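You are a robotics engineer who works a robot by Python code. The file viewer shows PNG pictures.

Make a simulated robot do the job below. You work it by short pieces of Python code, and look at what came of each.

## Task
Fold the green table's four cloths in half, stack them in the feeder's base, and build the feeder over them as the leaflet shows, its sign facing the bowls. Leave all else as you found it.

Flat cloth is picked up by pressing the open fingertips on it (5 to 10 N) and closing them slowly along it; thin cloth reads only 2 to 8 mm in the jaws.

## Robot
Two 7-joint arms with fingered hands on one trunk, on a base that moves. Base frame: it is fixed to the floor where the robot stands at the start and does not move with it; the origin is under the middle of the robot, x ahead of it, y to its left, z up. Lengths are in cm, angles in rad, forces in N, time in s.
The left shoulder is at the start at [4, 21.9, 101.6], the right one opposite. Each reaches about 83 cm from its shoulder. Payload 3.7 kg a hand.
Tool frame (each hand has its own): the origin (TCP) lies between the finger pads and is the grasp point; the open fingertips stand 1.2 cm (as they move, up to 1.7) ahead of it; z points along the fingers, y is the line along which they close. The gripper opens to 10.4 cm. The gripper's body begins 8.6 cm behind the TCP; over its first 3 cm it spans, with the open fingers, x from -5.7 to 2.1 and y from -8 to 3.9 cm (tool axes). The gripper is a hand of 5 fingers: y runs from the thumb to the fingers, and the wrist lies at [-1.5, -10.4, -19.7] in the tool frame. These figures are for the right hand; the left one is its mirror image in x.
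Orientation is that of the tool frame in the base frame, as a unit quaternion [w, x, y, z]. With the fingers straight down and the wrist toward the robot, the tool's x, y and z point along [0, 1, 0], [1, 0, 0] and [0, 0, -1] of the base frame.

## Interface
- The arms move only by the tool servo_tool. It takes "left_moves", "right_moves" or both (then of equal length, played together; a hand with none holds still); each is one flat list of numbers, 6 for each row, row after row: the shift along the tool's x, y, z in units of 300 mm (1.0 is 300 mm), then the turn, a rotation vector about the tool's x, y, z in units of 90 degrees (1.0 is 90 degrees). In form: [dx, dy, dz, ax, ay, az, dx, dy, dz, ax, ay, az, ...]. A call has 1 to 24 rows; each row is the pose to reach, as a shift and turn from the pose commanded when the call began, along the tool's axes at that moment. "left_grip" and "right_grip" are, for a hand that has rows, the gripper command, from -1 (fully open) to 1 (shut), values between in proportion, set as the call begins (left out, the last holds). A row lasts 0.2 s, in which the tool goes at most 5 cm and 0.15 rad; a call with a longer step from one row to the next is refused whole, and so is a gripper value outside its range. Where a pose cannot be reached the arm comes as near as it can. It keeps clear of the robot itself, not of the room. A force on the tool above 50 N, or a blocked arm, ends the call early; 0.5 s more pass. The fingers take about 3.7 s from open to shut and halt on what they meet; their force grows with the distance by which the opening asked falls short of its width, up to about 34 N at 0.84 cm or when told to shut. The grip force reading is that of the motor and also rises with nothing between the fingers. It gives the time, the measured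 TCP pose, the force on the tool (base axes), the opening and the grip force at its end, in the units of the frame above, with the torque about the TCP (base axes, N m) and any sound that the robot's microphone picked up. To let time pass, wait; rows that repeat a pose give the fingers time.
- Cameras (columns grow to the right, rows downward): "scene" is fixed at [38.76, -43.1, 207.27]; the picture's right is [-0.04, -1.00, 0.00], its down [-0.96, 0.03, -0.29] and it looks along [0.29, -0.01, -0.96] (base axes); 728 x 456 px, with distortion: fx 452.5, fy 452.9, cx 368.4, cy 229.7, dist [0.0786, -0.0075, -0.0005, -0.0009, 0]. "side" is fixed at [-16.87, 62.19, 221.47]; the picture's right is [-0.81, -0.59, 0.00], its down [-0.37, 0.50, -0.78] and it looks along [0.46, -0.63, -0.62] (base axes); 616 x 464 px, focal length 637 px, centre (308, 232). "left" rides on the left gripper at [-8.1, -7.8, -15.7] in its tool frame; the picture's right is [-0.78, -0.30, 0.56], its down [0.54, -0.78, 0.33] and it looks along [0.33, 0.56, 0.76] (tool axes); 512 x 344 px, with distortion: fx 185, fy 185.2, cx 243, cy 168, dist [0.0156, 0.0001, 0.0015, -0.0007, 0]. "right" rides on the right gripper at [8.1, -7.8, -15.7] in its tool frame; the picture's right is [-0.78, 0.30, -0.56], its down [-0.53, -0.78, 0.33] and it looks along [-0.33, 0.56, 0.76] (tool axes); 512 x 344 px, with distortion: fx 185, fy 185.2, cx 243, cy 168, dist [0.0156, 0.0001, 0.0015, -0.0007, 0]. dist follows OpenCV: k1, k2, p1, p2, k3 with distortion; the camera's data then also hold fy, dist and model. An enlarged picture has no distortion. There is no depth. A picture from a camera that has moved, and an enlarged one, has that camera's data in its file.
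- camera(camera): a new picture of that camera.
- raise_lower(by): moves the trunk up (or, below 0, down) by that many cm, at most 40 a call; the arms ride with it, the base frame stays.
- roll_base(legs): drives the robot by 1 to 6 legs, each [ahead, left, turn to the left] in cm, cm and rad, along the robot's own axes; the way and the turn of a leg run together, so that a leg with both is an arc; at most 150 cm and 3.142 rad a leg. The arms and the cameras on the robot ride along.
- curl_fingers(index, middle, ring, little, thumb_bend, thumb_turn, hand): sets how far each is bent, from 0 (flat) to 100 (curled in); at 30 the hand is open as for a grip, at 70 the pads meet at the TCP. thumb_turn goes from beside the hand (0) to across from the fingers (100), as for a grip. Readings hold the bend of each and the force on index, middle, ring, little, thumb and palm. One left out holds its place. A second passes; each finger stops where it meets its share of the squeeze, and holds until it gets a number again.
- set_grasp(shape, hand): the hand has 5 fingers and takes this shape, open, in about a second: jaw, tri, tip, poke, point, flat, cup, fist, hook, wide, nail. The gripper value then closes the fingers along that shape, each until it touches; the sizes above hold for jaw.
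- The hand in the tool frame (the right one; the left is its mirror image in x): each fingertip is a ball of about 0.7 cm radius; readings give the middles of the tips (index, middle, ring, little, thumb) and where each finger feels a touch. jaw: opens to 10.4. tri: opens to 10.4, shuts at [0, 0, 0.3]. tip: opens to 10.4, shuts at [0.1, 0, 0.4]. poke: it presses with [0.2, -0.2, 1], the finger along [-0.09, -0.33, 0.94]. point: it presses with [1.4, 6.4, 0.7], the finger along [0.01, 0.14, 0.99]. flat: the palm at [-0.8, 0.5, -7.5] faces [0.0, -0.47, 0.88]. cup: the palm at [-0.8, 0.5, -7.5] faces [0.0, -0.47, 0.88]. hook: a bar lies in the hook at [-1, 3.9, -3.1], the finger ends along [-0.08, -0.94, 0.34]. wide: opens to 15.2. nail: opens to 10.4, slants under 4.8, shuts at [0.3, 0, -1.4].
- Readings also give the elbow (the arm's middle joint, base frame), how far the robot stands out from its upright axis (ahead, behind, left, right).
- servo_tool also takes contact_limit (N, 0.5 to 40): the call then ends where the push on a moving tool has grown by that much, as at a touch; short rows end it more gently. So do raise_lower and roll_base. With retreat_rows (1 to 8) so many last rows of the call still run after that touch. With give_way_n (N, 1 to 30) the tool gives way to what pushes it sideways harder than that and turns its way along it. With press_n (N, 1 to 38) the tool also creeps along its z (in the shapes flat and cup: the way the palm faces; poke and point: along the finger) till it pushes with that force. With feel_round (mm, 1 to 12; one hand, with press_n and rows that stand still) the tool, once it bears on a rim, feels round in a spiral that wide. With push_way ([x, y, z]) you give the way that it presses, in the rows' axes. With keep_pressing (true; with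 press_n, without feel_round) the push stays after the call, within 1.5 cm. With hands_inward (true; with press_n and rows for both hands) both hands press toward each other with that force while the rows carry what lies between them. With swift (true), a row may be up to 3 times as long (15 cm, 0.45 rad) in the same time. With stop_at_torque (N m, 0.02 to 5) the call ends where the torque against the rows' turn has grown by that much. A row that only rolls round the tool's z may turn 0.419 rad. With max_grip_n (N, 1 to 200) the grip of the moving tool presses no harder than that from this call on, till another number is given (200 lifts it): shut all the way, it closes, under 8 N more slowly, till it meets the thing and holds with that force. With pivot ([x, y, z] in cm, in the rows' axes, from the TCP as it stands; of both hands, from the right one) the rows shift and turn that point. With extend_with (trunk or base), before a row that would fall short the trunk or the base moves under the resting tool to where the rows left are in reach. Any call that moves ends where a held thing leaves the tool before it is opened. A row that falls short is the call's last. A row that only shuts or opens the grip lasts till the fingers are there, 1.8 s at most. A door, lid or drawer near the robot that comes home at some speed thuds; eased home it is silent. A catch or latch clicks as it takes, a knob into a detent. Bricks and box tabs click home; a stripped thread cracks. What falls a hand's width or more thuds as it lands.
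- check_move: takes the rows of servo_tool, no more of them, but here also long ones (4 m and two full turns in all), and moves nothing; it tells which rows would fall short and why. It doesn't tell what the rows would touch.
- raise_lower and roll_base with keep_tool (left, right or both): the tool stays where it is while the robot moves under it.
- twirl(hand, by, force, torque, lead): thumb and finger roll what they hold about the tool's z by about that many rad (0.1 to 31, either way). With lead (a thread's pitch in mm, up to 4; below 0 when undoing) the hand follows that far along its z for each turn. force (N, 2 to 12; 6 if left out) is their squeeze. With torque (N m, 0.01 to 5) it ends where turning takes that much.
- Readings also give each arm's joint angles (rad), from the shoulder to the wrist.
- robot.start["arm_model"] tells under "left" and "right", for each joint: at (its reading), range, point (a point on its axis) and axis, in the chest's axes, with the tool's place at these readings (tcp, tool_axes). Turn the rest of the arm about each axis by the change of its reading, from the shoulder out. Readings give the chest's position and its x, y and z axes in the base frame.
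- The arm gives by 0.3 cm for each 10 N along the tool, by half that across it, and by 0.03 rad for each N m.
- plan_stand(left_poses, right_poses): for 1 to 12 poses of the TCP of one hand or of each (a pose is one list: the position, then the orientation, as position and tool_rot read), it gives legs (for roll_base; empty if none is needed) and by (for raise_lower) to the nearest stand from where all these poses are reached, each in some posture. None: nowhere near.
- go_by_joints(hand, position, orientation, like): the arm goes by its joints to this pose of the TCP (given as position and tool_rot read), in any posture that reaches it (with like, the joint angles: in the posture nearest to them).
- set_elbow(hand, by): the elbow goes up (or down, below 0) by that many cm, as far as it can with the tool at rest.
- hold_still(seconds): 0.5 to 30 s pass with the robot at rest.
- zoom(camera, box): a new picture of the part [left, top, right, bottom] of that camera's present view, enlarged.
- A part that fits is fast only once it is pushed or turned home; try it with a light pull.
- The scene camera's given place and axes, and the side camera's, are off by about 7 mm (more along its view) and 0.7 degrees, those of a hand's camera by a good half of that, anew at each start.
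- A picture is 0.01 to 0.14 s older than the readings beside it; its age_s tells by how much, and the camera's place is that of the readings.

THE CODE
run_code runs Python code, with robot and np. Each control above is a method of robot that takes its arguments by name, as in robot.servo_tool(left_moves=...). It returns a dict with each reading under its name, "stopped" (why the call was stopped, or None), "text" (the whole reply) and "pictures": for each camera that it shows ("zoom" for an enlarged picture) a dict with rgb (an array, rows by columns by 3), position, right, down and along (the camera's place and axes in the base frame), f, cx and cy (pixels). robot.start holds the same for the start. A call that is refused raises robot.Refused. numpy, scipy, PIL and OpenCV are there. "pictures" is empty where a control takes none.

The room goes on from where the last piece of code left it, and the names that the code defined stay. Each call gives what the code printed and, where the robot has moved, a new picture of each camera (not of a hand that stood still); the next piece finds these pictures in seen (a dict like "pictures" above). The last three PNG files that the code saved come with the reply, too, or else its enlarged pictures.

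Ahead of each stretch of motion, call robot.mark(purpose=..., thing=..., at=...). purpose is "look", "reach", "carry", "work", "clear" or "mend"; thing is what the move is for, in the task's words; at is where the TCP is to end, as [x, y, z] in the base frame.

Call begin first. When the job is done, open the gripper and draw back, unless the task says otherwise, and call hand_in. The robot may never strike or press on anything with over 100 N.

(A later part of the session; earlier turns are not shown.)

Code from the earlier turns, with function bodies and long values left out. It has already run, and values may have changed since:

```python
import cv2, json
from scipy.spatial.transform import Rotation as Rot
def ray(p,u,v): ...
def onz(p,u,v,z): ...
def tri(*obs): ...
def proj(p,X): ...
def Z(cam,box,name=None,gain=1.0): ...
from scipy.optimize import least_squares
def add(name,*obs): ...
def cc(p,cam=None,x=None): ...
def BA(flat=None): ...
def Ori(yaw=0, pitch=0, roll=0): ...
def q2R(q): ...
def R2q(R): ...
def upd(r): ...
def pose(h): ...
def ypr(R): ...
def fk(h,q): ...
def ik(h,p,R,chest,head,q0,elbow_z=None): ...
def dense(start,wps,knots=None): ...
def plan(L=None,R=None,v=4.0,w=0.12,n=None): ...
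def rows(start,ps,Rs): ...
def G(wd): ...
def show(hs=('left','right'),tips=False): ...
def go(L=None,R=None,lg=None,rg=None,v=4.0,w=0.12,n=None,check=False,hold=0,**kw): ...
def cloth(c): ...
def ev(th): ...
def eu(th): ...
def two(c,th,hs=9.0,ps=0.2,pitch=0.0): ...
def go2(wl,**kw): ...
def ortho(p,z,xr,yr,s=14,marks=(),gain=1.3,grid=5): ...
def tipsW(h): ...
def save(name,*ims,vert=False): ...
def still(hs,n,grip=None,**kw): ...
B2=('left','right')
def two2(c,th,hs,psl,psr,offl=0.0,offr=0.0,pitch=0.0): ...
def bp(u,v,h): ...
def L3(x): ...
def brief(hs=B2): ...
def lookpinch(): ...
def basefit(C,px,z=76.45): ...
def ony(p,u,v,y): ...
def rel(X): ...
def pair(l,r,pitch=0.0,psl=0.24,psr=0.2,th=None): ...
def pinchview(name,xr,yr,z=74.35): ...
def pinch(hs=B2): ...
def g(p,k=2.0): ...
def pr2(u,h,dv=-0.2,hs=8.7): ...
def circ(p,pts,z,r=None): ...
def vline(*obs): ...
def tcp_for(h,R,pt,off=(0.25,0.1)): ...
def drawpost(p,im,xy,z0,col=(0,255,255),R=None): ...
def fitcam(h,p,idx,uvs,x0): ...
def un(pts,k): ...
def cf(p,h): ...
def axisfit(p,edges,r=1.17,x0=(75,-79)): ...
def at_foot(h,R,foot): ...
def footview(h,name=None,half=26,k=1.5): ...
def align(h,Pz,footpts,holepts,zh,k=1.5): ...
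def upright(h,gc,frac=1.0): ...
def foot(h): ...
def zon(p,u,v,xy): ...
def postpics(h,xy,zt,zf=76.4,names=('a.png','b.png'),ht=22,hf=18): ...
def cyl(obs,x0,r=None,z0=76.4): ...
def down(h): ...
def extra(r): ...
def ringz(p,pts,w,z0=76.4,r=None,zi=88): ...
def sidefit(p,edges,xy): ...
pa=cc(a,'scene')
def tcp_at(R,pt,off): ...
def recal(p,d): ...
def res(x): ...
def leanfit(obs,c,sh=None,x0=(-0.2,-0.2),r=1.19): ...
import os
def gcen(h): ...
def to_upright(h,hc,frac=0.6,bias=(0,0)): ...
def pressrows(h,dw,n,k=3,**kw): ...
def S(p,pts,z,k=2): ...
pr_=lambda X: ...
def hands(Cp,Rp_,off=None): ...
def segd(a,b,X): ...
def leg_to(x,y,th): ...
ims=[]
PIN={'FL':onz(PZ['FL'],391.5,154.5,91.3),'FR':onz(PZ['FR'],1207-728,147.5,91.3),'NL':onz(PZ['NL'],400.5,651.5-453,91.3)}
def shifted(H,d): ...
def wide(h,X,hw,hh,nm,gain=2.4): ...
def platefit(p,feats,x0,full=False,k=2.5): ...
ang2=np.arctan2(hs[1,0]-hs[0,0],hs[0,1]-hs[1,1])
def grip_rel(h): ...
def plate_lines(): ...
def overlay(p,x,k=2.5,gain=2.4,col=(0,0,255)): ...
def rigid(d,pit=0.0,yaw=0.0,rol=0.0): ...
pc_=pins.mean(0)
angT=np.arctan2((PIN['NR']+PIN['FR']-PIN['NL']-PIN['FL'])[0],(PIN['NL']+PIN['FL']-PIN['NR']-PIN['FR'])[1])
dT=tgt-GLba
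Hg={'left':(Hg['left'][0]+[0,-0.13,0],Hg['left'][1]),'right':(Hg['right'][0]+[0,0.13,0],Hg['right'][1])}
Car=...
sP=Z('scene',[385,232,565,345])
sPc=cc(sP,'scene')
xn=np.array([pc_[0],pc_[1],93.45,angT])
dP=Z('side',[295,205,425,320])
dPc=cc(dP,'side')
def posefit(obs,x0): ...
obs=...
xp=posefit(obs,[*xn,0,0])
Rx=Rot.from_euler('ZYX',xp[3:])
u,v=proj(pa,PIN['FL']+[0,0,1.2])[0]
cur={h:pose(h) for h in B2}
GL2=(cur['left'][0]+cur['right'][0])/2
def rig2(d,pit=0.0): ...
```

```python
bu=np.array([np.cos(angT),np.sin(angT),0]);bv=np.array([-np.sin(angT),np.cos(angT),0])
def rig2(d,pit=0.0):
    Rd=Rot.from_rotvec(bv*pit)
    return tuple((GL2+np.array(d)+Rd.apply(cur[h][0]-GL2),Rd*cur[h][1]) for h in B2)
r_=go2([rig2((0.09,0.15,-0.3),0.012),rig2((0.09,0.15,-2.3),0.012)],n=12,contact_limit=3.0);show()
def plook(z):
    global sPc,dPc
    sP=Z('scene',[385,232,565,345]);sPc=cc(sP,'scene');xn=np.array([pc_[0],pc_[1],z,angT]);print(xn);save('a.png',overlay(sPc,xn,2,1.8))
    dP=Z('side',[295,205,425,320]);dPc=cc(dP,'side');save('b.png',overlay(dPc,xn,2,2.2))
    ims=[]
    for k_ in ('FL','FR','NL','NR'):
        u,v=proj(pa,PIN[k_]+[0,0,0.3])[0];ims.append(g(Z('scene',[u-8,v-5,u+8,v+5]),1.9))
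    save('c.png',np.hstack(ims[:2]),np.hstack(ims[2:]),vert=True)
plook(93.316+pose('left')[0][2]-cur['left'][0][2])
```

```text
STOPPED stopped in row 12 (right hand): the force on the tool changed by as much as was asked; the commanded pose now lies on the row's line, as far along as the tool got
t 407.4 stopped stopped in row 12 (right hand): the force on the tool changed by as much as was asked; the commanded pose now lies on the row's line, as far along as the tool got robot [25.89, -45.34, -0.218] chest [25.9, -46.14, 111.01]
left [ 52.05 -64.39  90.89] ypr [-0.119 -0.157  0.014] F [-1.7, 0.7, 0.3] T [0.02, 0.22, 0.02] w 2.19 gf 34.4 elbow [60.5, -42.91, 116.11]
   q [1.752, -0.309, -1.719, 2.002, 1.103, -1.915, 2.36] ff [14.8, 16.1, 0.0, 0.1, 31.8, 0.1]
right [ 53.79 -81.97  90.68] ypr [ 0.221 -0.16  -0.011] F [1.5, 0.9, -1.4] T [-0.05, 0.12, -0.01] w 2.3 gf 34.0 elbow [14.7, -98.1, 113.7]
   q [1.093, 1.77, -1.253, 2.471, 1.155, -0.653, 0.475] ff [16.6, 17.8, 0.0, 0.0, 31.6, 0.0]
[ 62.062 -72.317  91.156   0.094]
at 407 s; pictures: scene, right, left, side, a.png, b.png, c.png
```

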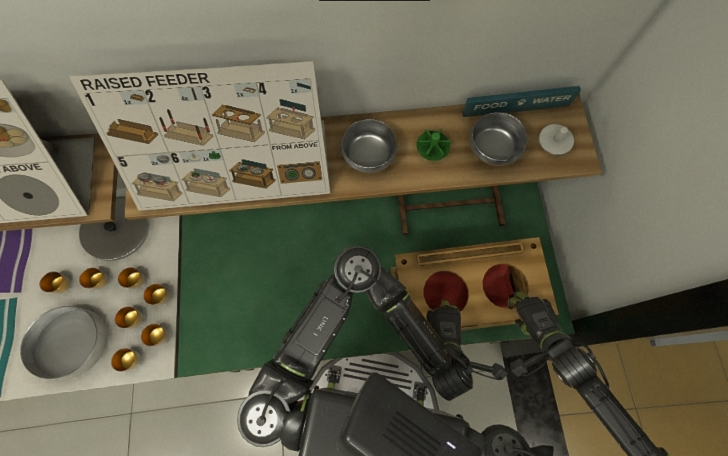

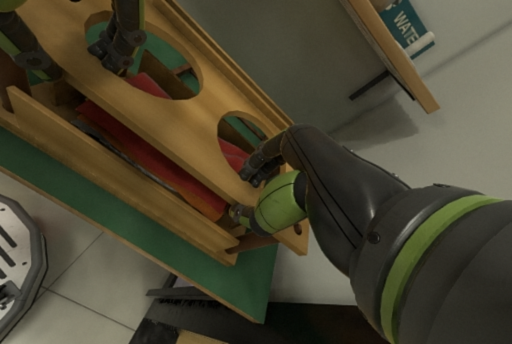

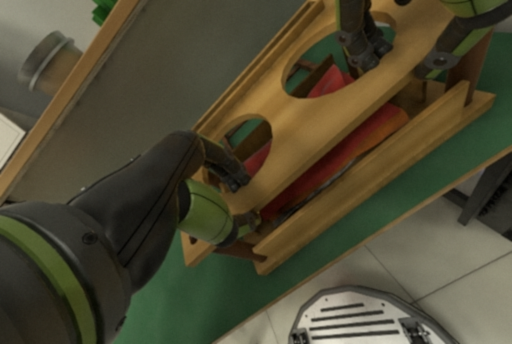

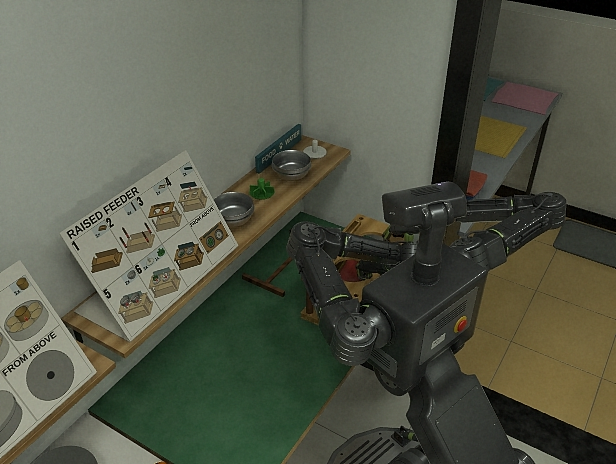

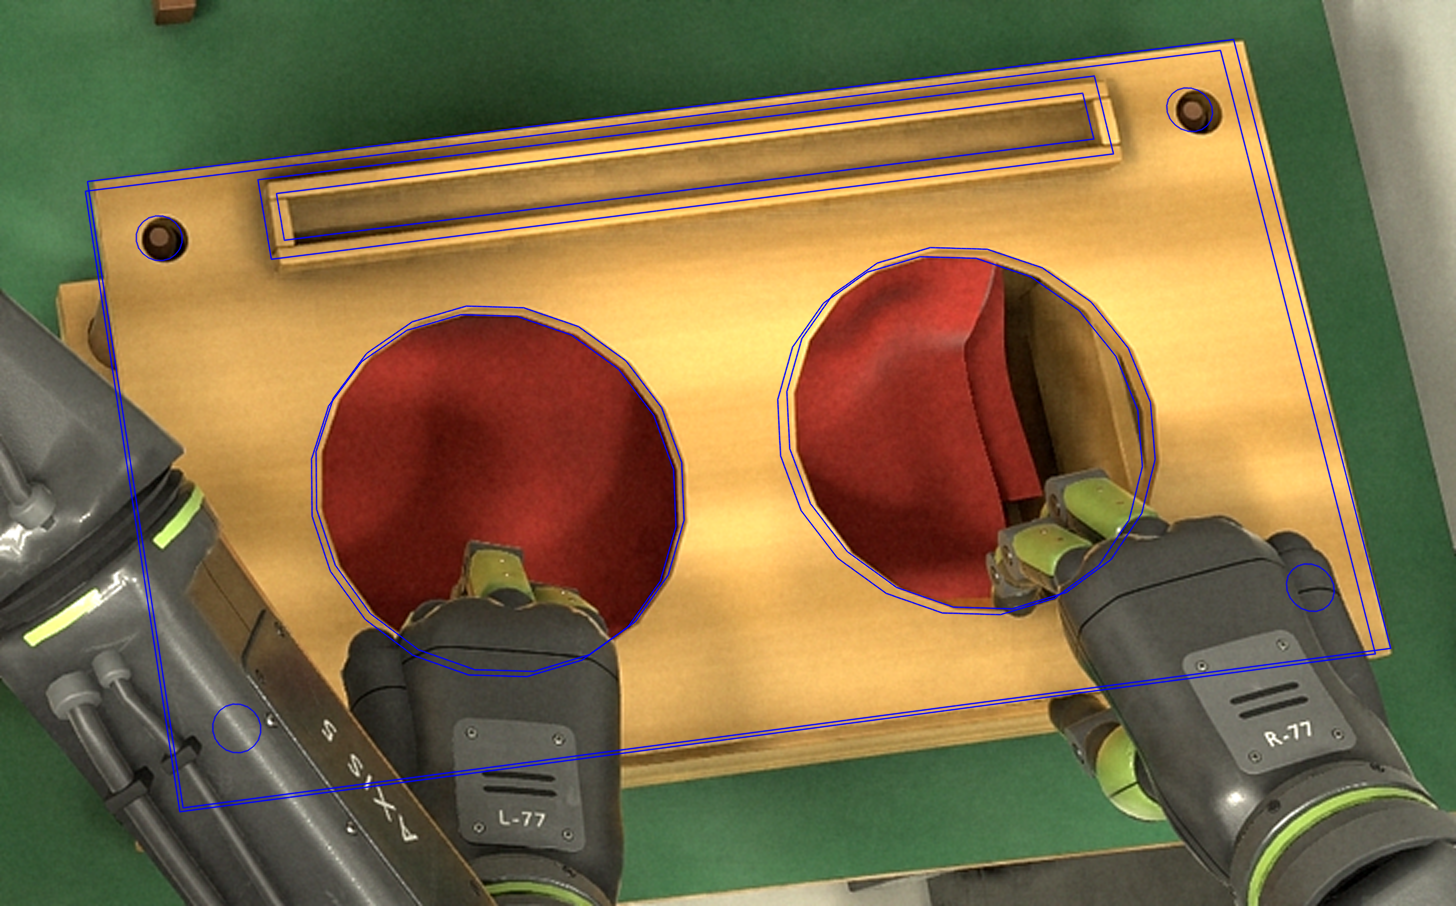

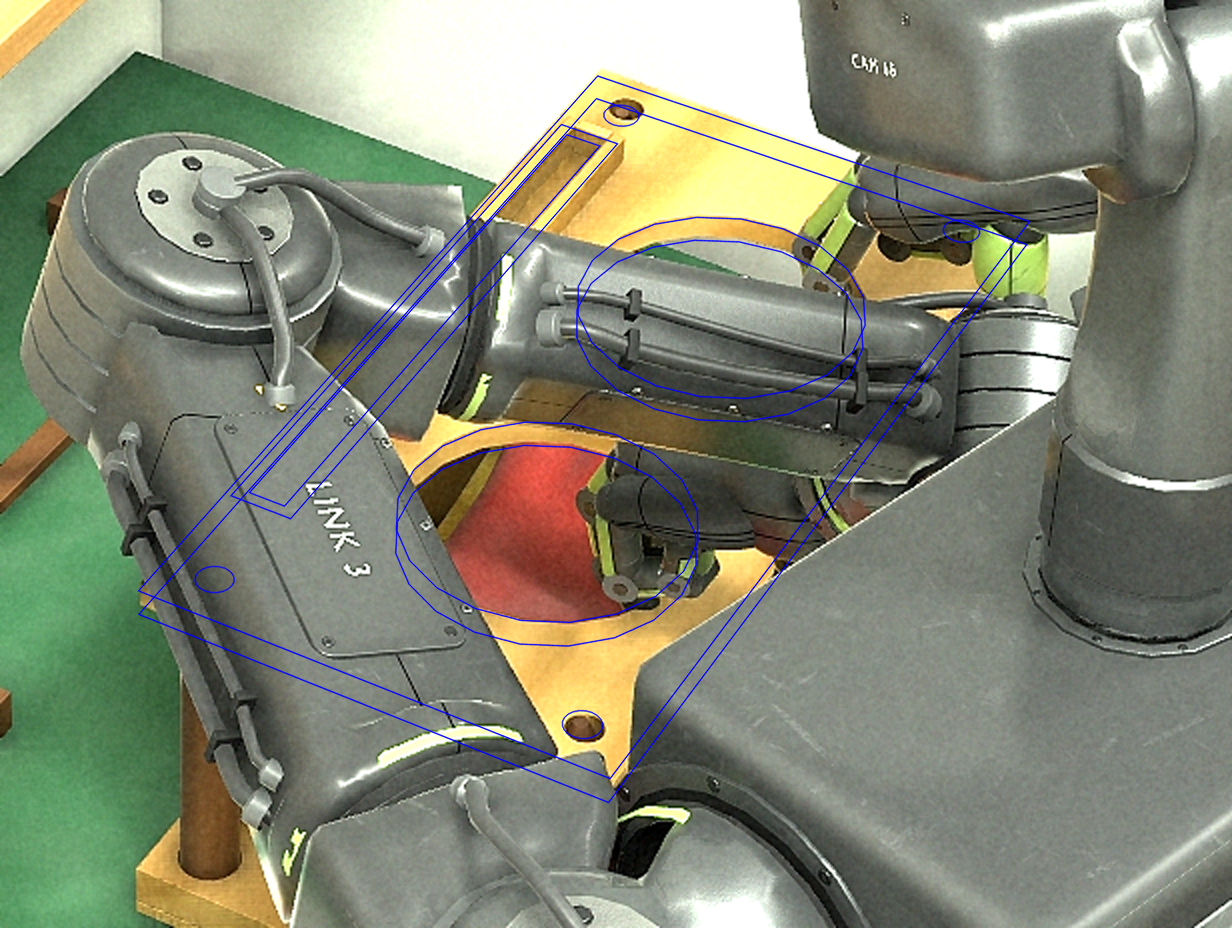

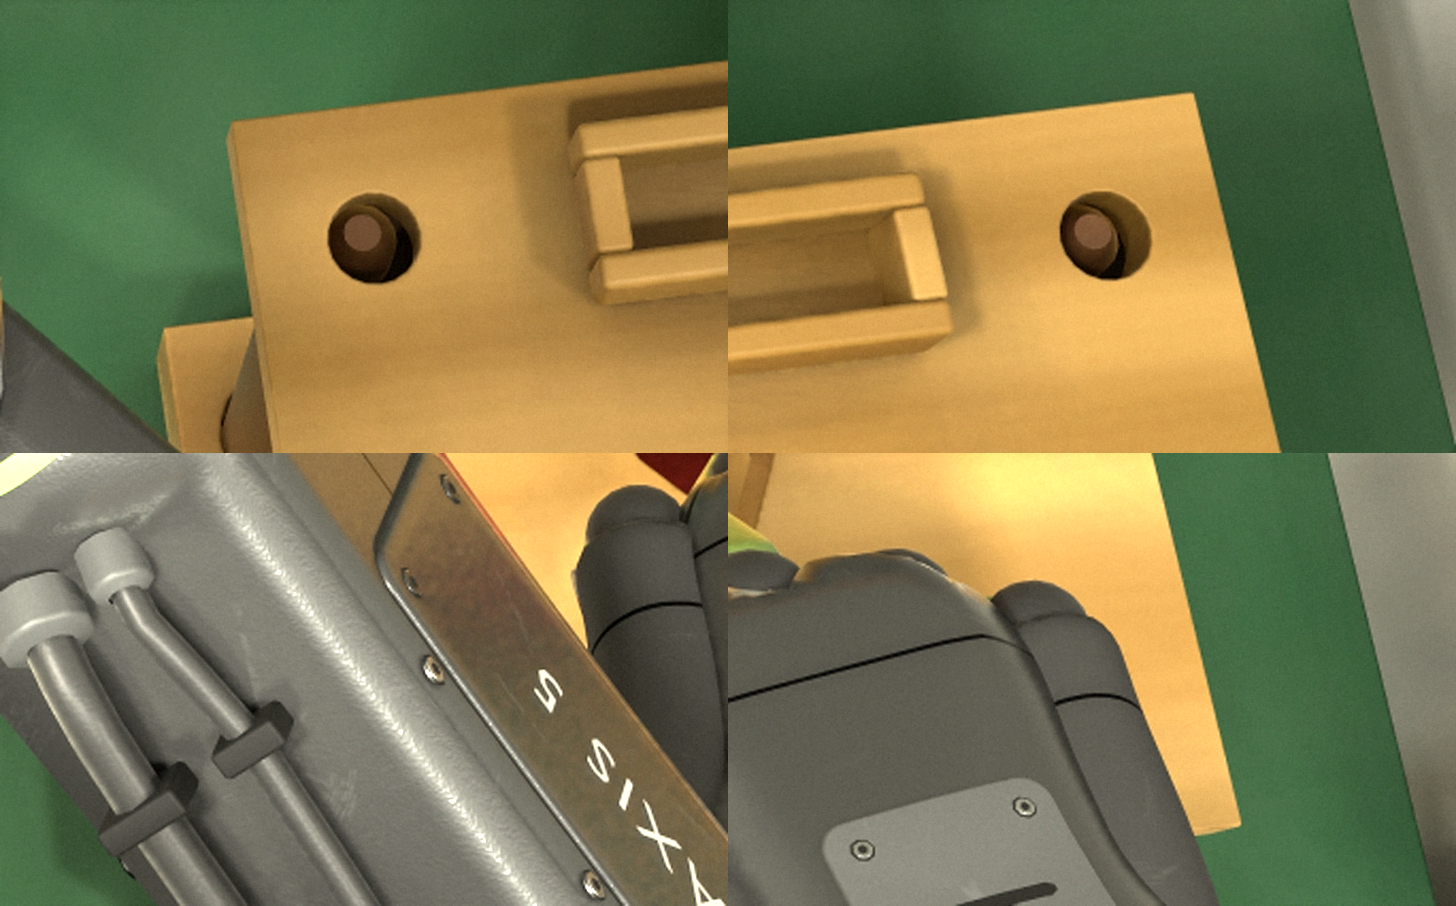

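```python
robot.mark(purpose='work',thing='top plate onto the pins',at=[53.8,-82.0,90.3])
cur={h:pose(h) for h in B2};GL2=(cur['left'][0]+cur['right'][0])/2
r_=go2([rig2((0,0.08,-0.55),0.0)],n=4,hold=1,contact_limit=9);show()
still(B2,3,grip=G(4.6));show()
wl=wide('left',PIN['NL']+[-0.5,-0.5,-0.2],36,24,'x1.png',2.4);wr=wide('right',PIN['NR']+[-0.4,-0.3,-0.3],36,24,'x2.png',2.4);os.remove('x1.png');os.remove('x2.png')
plook(90.9)
save('a.png',cv2.resize(np.hstack([g(wl,2.2),g(wr,2.2)]),None,fx=1.5,fy=1.5,interpolation=cv2.INTER_CUBIC))
```

```text
STOPPED stopped in row 5 (right hand): the force on the tool changed by as much as was asked; the commanded pose now lies on the row's line, as far along as the tool got
t 409.0 stopped stopped in row 5 (right hand): the force on the tool changed by as much as was asked; the commanded pose now lies on the row's line, as far along as the tool got robot [25.89, -45.35, -0.218] chest [25.84, -46.1, 110.97]
left [ 52.07 -64.35  90.77] ypr [-0.121 -0.157  0.008] F [0.2, 3.4, 1.5] T [-0.04, 0.24, 0.05] w 2.21 gf 33.7 elbow [61.0, -42.61, 114.38]
   q [1.691, -0.297, -1.698, 2.007, 1.051, -1.963, 2.328] ff [16.4, 18.5, 0.1, 0.1, 32.1, 0.0]
right [ 53.82 -81.8   90.65] ypr [ 0.221 -0.155 -0.012] F [-1.5, -1.2, 1.8] T [-0.07, 0.18, -0.03] w 2.3 gf 34.0 elbow [14.88, -98.12, 113.5]
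   q [1.093, 1.763, -1.25, 2.471, 1.148, -0.663, 0.483] ff [16.2, 17.5, 0.0, 0.0, 33.9, 0.0]
t 411.3 stopped None robot [25.89, -45.34, -0.218] chest [25.87, -46.15, 110.98]
left [ 52.12 -64.44  90.64] ypr [-0.121 -0.163  0.008] F [-0.4, 0.2, 0.1] T [-0.04, -0.03, 0.0] w 4.74 gf 0.1 elbow [60.89, -42.69, 114.3]
   q [1.689, -0.302, -1.703, 2.005, 1.045, -1.965, 2.334] ff [0.1, 0.0, 0.0, 0.1, 0.0, 0.0]
right [ 53.87 -81.86  90.47] ypr [ 0.221 -0.164 -0.013] F [-0.3, 0.0, 0.3] T [-0.01, -0.02, -0.04] w 4.66 gf 0.1 elbow [14.78, -98.11, 113.59]
   q [1.087, 1.766, -1.26, 2.473, 1.131, -0.646, 0.492] ff [0.1, 0.0, 0.0, 0.0, 0.1, 0.1]
[ 62.062 -72.317  90.9     0.094]
at 411 s; pictures: scene, right, left, side, b.png, c.png, a.png
```

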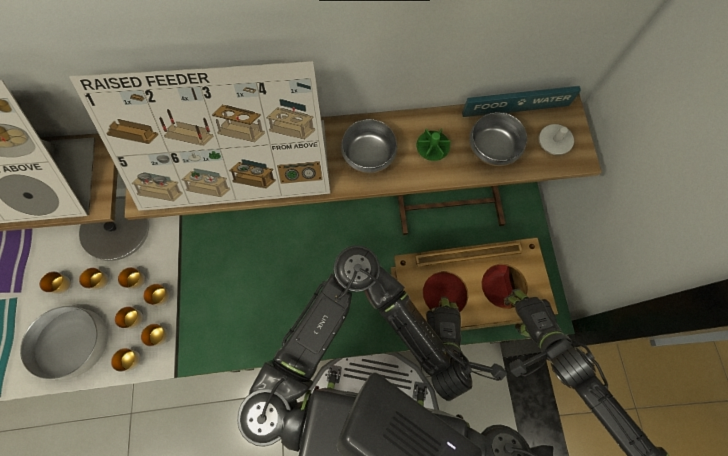

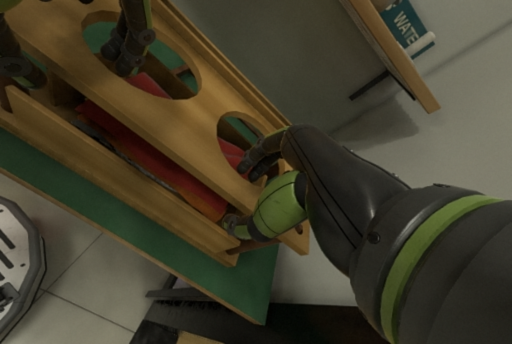

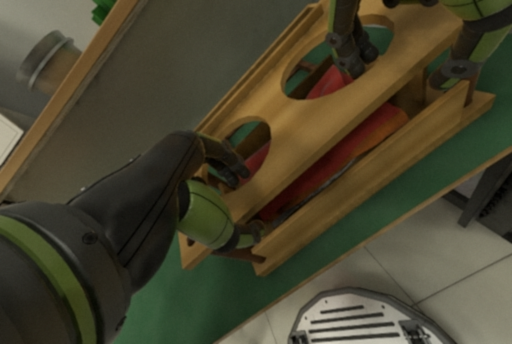

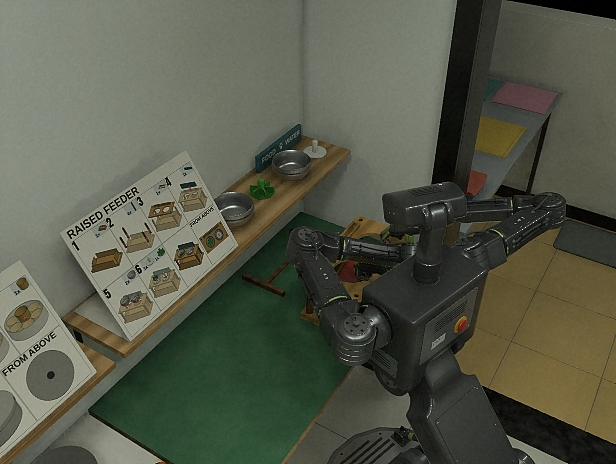

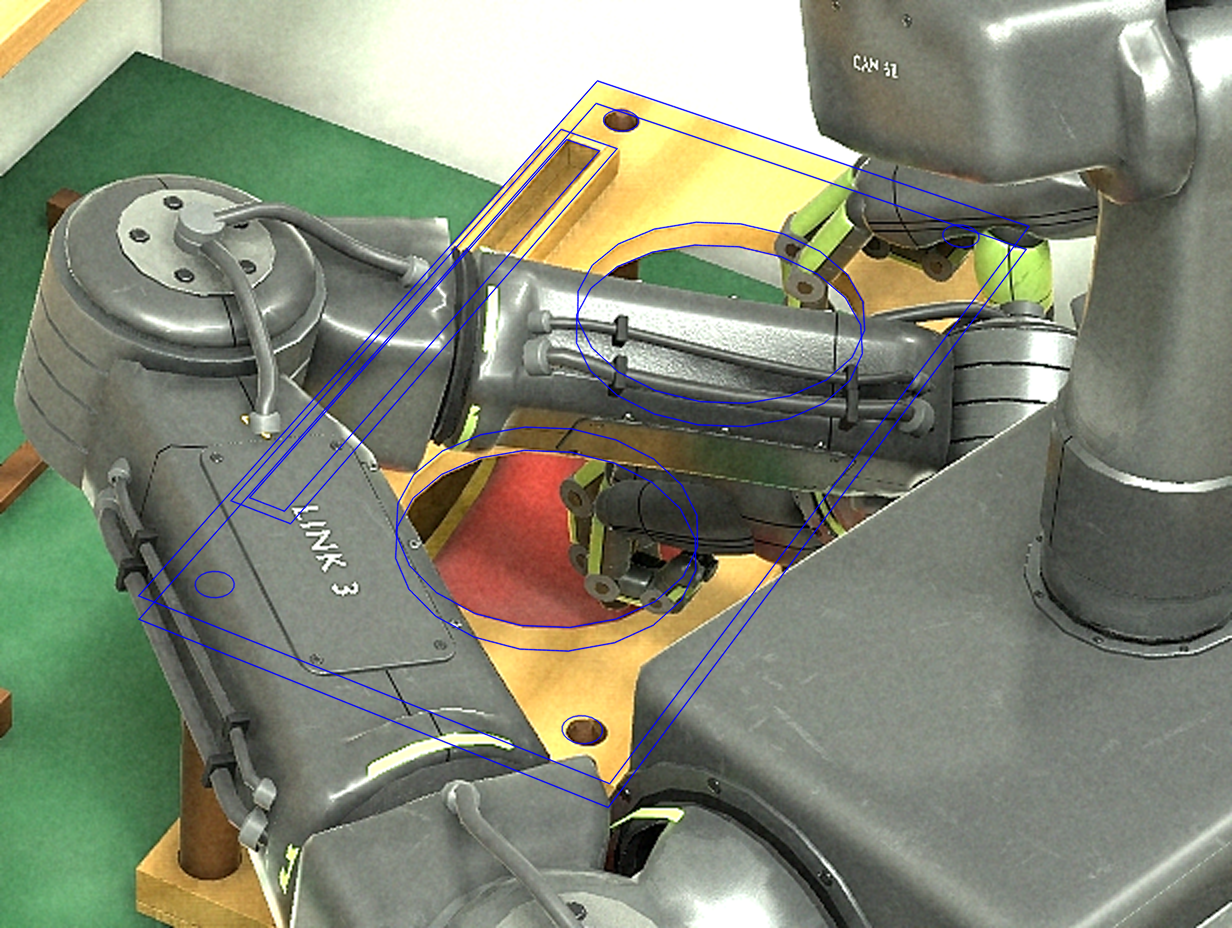

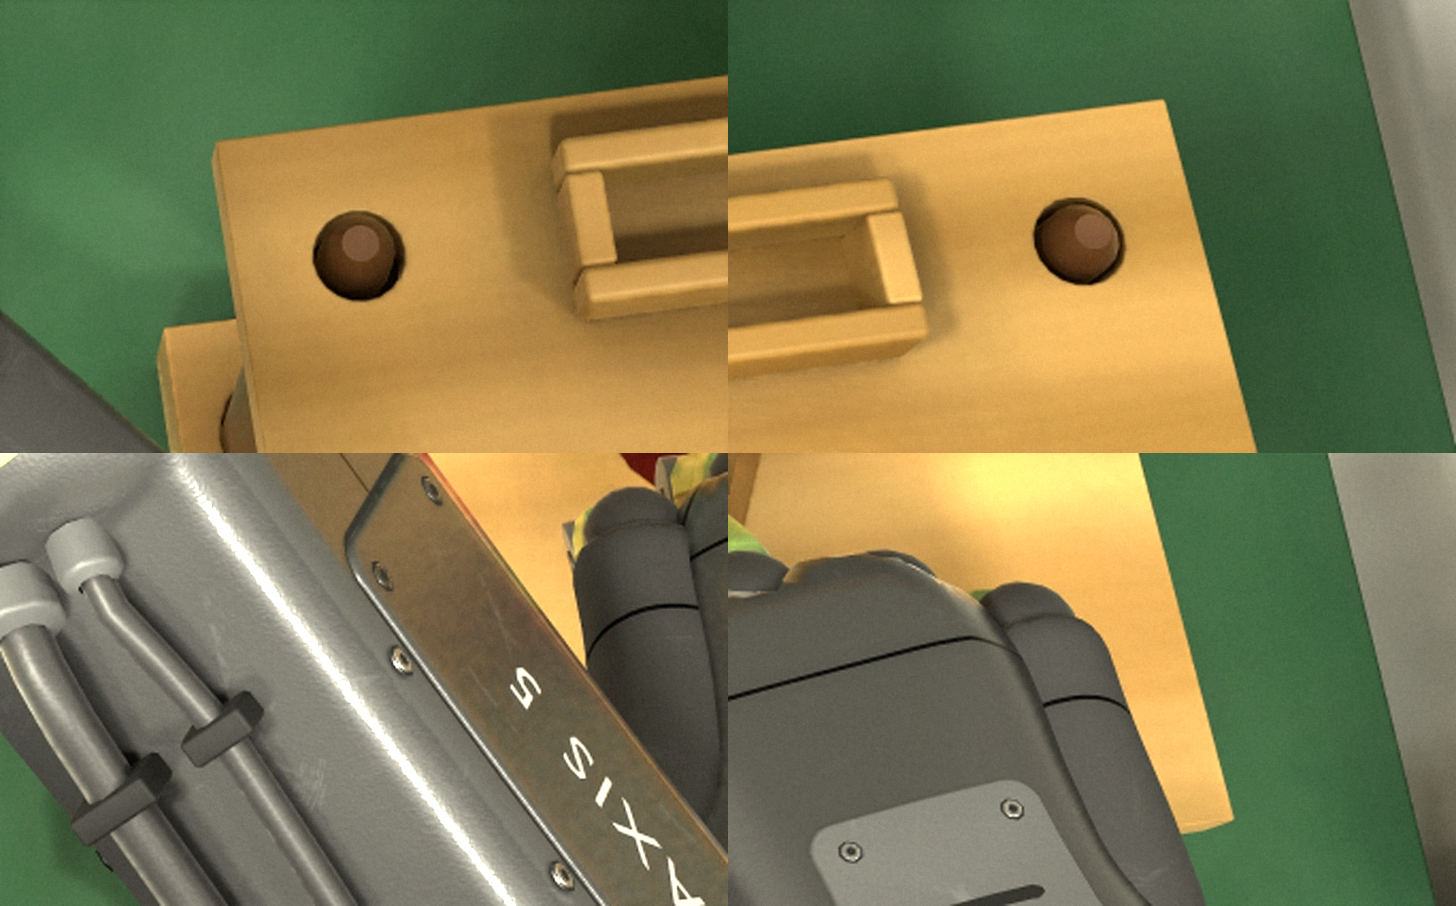

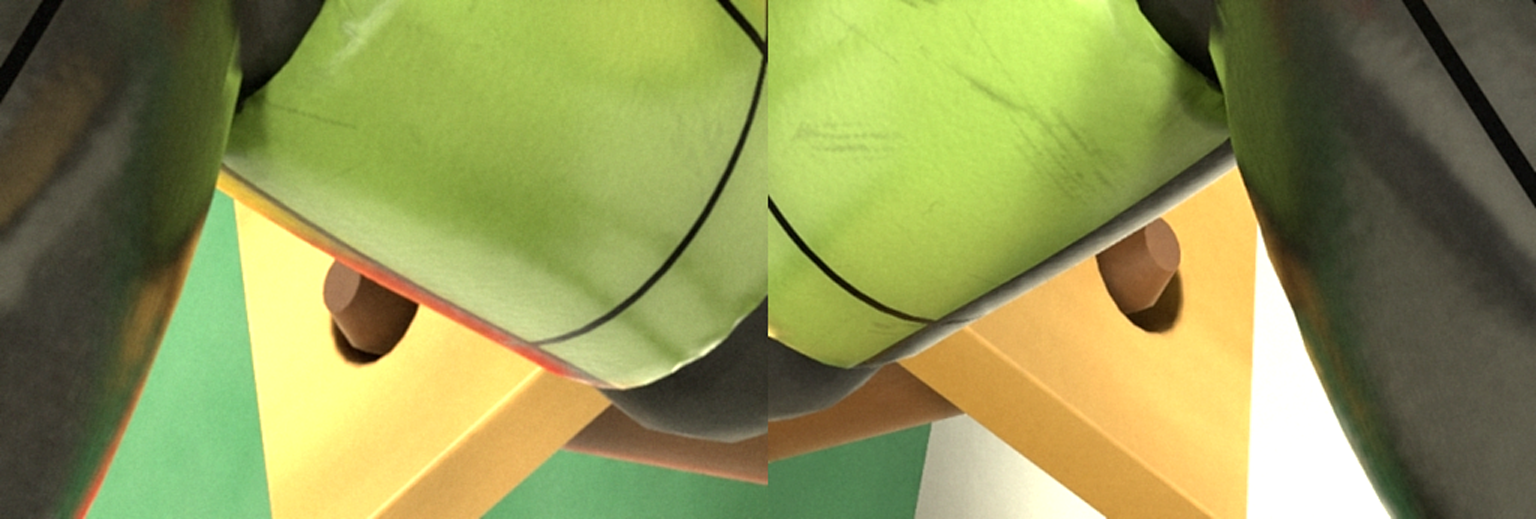

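```python
sS=Z('scene',[450,75,610,175]);sSc=cc(sS,'scene');save('a.png',cv2.resize(g(sS,1.7),None,fx=2,fy=2,interpolation=cv2.INTER_CUBIC))
dS=Z('side',[245,110,355,193]);dSc=cc(dS,'side');save('b.png',cv2.resize(g(dS,2.0),None,fx=2,fy=2,interpolation=cv2.INTER_CUBIC))
lf=Z('scene',[165,135,335,205]);save('c.png',cv2.resize(g(lf,1.4),None,fx=2,fy=2,interpolation=cv2.INTER_CUBIC))
```

```text
at 411 s; pictures: a.png, b.png, c.png
```

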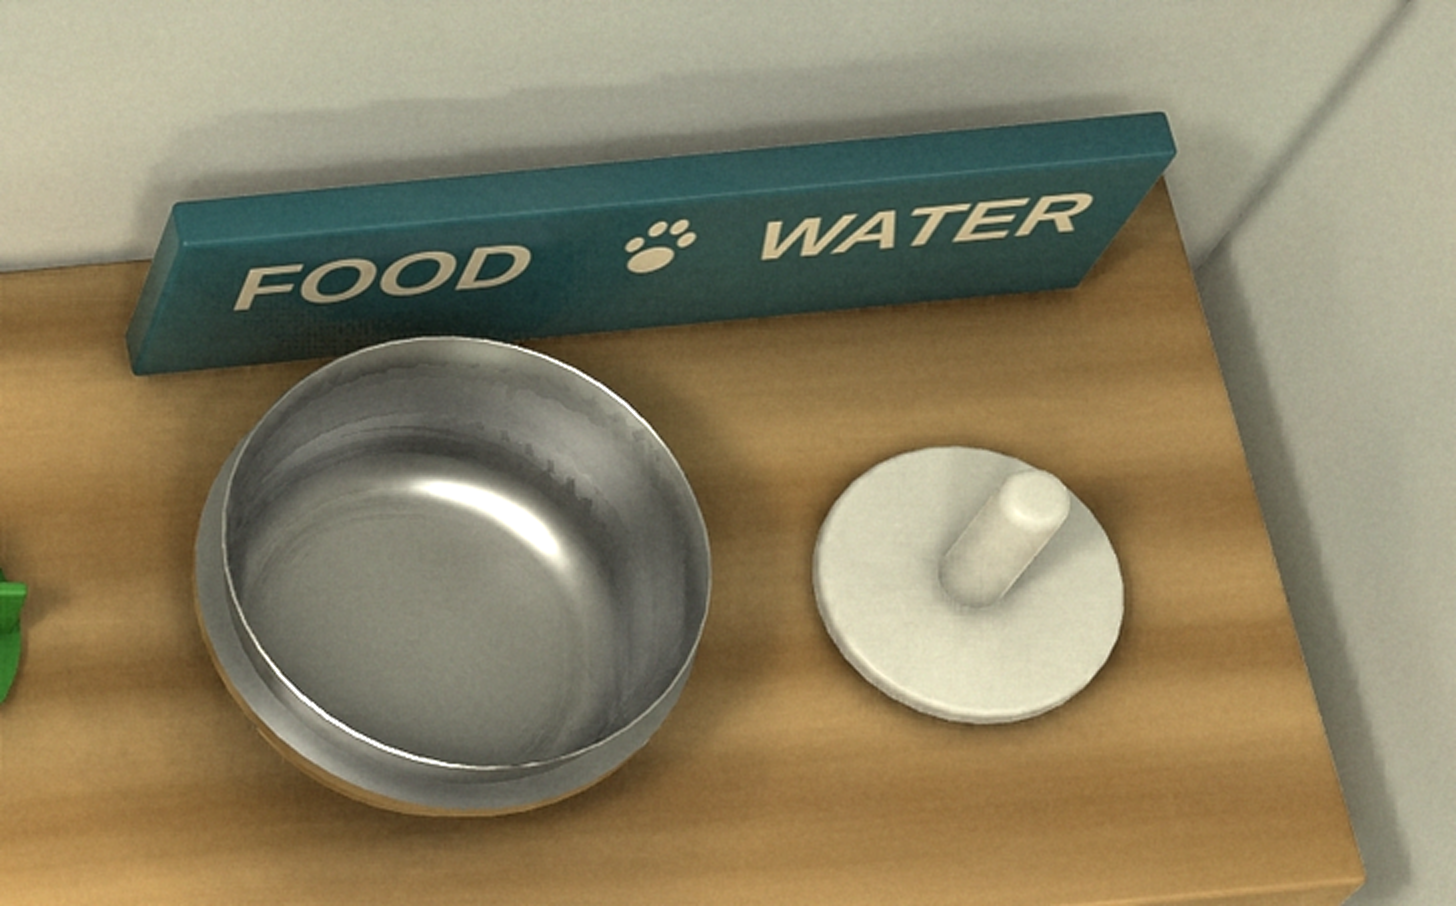

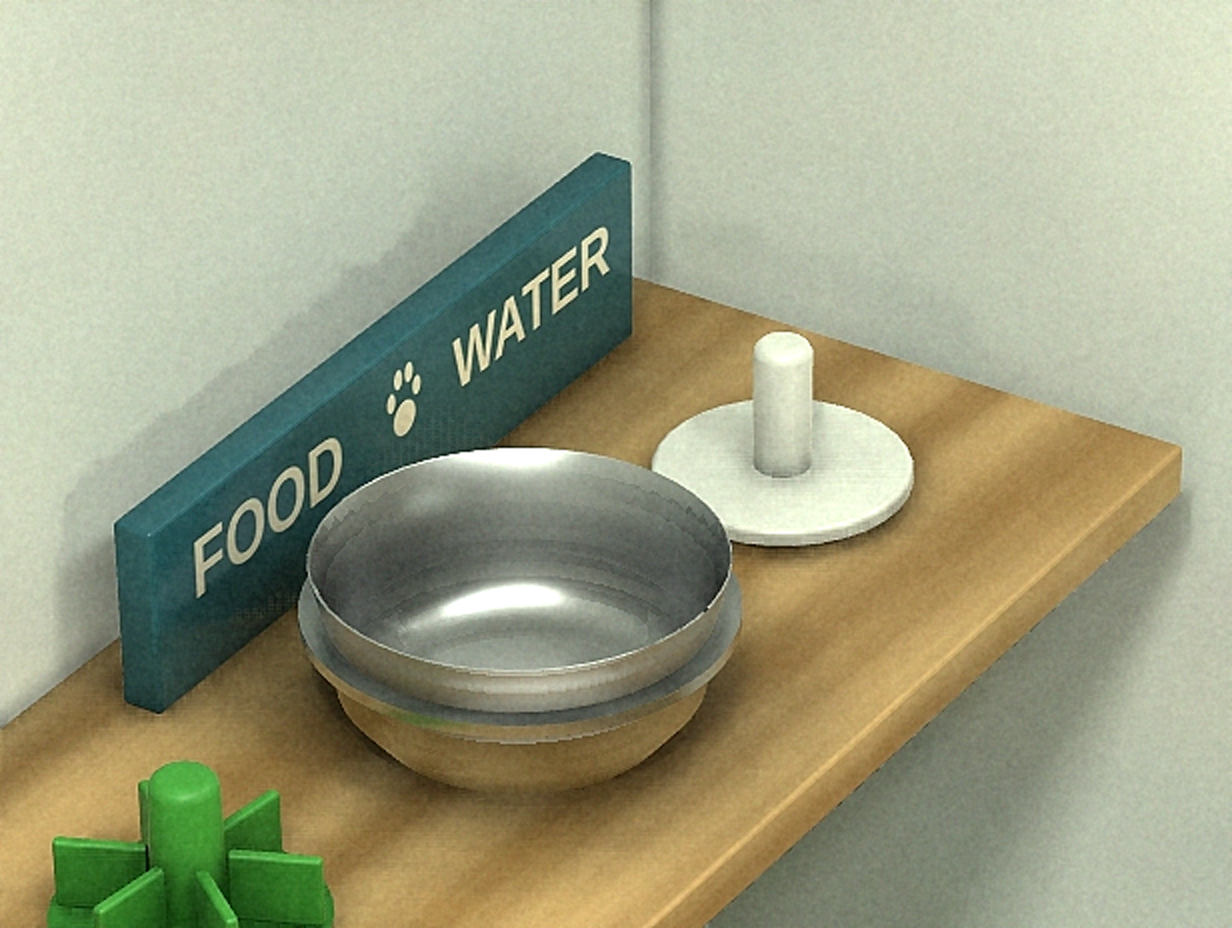

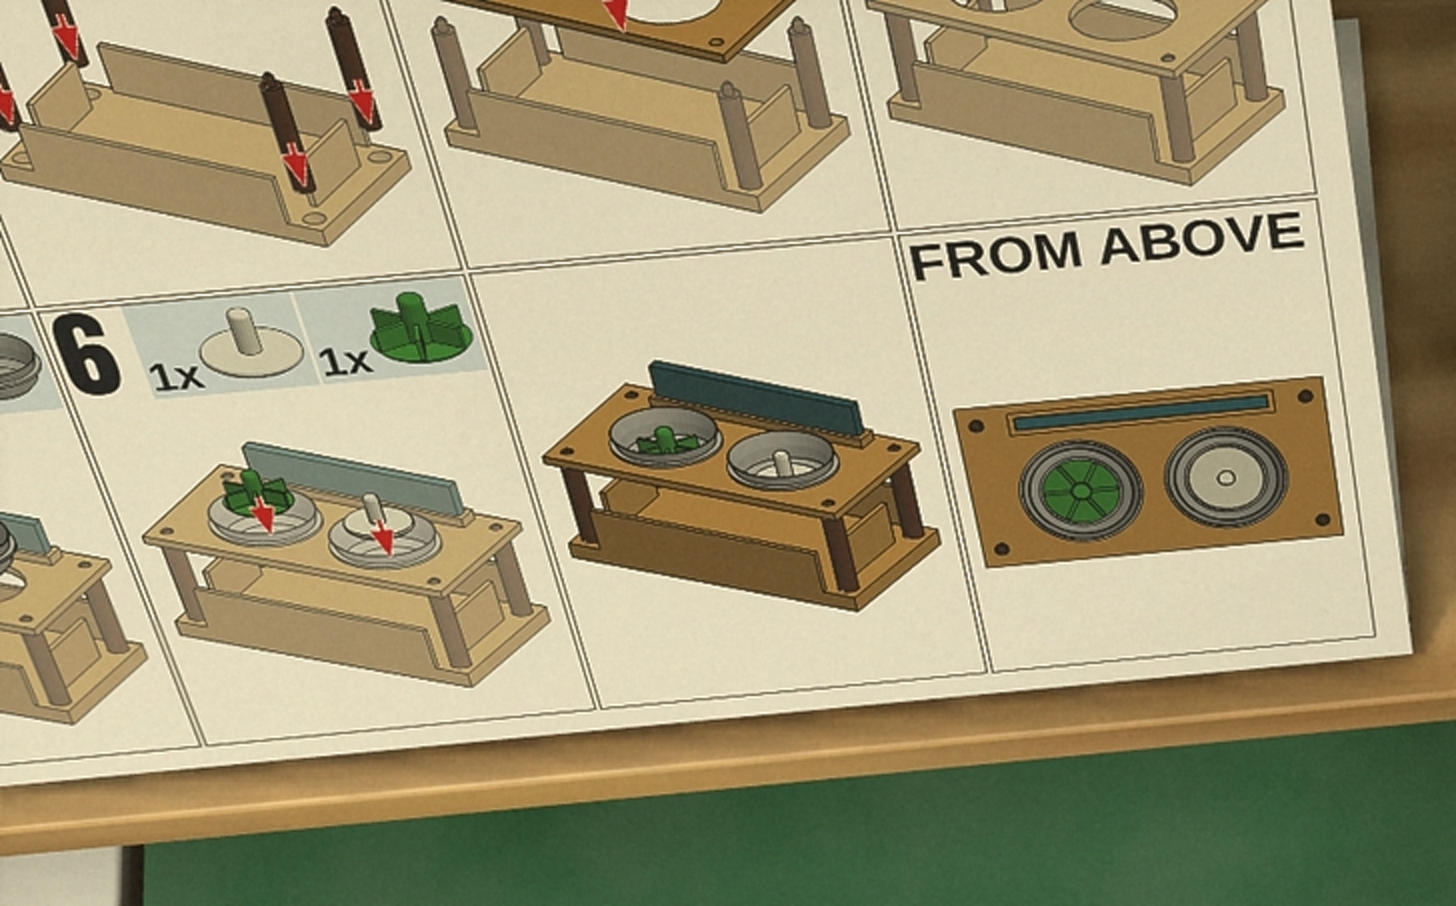

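```python
def T2(a_,b_): return tri((sSc,*un([a_],2)[0]),(dSc,*un([b_],2)[0]))
ZS=108.7
pts={'sTLf':((184,244),(153,537)),'sTLb':((174,203),(116,523)),'sBLf':((135,377),(163,713)),'sBLb':((126,335),(125,702)),'sTRf':((1176,151),(632,162)),'sTRb':((1165,111),(597,151)),'sBRf':((1079,287),(633,332)),'wtop':((1035,497),(783,347)),'shelfFR':((1365,873),(1183,446))}
for k_,(a_,b_) in pts.items(): print(k_,*T2(a_,b_))
print('flat', S(sSc,[(135,377),(126,335),(1079,287),(0,272),(150,260),(1165,180),(1365,873)],ZS))
print('side flat',S(dSc,[(163,713),(125,702),(633,332),(0,727),(118,640),(1183,446),(640,280)],ZS))
print('heights',zon(dSc,*un([(153,537)],2)[0],S(sSc,[(135,377)],ZS)[0][:2]),zon(sSc,*un([(184,244)],2)[0],S(sSc,[(135,377)],ZS)[0][:2]),zon(sSc,*un([(1176,151)],2)[0],S(sSc,[(1079,287)],ZS)[0][:2]))
def circ2(obs,x0):
    def res(x):
        o_=[]
        for p,pp in obs:
            X=S(p,pp,x[2]);o_+=list(np.linalg.norm(X[:,:2]-x[:2],axis=1)-x[3])
        return o_
    s=least_squares(res,x0);print(s.x,np.abs(s.fun).max().round(3));return s.x
bR=circ2([(sSc,[(450,336),(330,362),(245,445),(222,540),(250,655),(340,737),(480,769),(620,737),(695,650),(712,570),(680,455),(590,375)]),(dSc,[(520,448),(400,466),(320,520),(307,560),(345,625),(440,665),(530,673),(640,655),(715,600),(733,555),(700,497),(620,461)])],[91,-77,114,5.8])
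print('flange');circ2([(sSc,[(203,510),(194,570),(215,650),(280,735),(380,790),(480,808),(590,785),(660,725)]),(dSc,[(298,612),(315,665),(390,712),(520,728),(640,708),(725,655),(742,615)])],[91,-77,112,6.2])
print('white disc');circ2([(sSc,[(955,446),(870,475),(817,560),(850,650),(930,705),(1000,712),(1080,680),(1124,600),(1100,520)]),(dSc,[(655,460),(690,420),(850,408),(900,440),(914,470),(890,505),(830,530),(770,533)])],[92,-90,109.2,4])
print('knob',np.linalg.norm(zon(dSc,*un([(753,400)],2)[0],(92,-90.5))-zon(dSc,*un([(813,400)],2)[0],(92,-90.5))))
sS2=Z('scene',[320,100,480,200]);sS2c=cc(sS2,'scene');save('a.png',cv2.resize(g(sS2,1.7),None,fx=2,fy=2,interpolation=cv2.INTER_CUBIC))
dS2=Z('side',[195,165,295,240]);dS2c=cc(dS2,'side');save('b.png',cv2.resize(g(dS2,2.0),None,fx=2,fy=2,interpolation=cv2.INTER_CUBIC))
```

```text
sTLf [ 99.194 -69.576 114.864] [0.03, 0.03]
sTLb [100.376 -69.409 114.97 ] [0.07, 0.07]
sBLf [ 99.11  -69.508 108.957] [0.08, 0.08]
sBLb [100.466 -69.418 108.869] [0.08, 0.08]
sTRf [101.065 -95.108 115.023] [0.05, 0.05]
sTRb [102.312 -95.033 115.024] [0.09, 0.09]
sBRf [101.089 -95.157 108.978] [0.09, 0.09]
wtop [ 92.    -90.489 113.684] [0.06, 0.06]
shelfFR [ 83.555 -99.631 108.804] [0.06, 0.06]
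flat [[ 99.188 -69.596 108.7  ]
 [100.483 -69.484 108.7  ]
 [101.169 -95.325 108.7  ]
 [102.538 -66.283 108.7  ]
 [102.786 -70.364 108.7  ]
 [104.447 -98.251 108.7  ]
 [ 83.657 -99.671 108.7  ]]
side flat [[ 99.469 -69.817 108.7  ]
 [100.746 -69.626 108.7  ]
 [101.491 -95.551 108.7  ]
 [102.84  -66.477 108.7  ]
 [103.077 -72.108 108.7  ]
 [ 83.588 -99.793 108.7  ]
 [103.276 -98.338 108.7  ]]
heights [ 99.223 -69.565 114.877] [ 99.188 -69.596 114.819] [101.208 -95.278 114.739]
[ 90.747 -75.839 114.084   6.125] 0.188
flange
[ 91.037 -76.05  112.213   6.463] 0.129
white disc
[ 91.985 -90.492 109.591   3.933] 0.172
knob 1.8117416378075186
at 411 s; pictures: a.png, b.png
```

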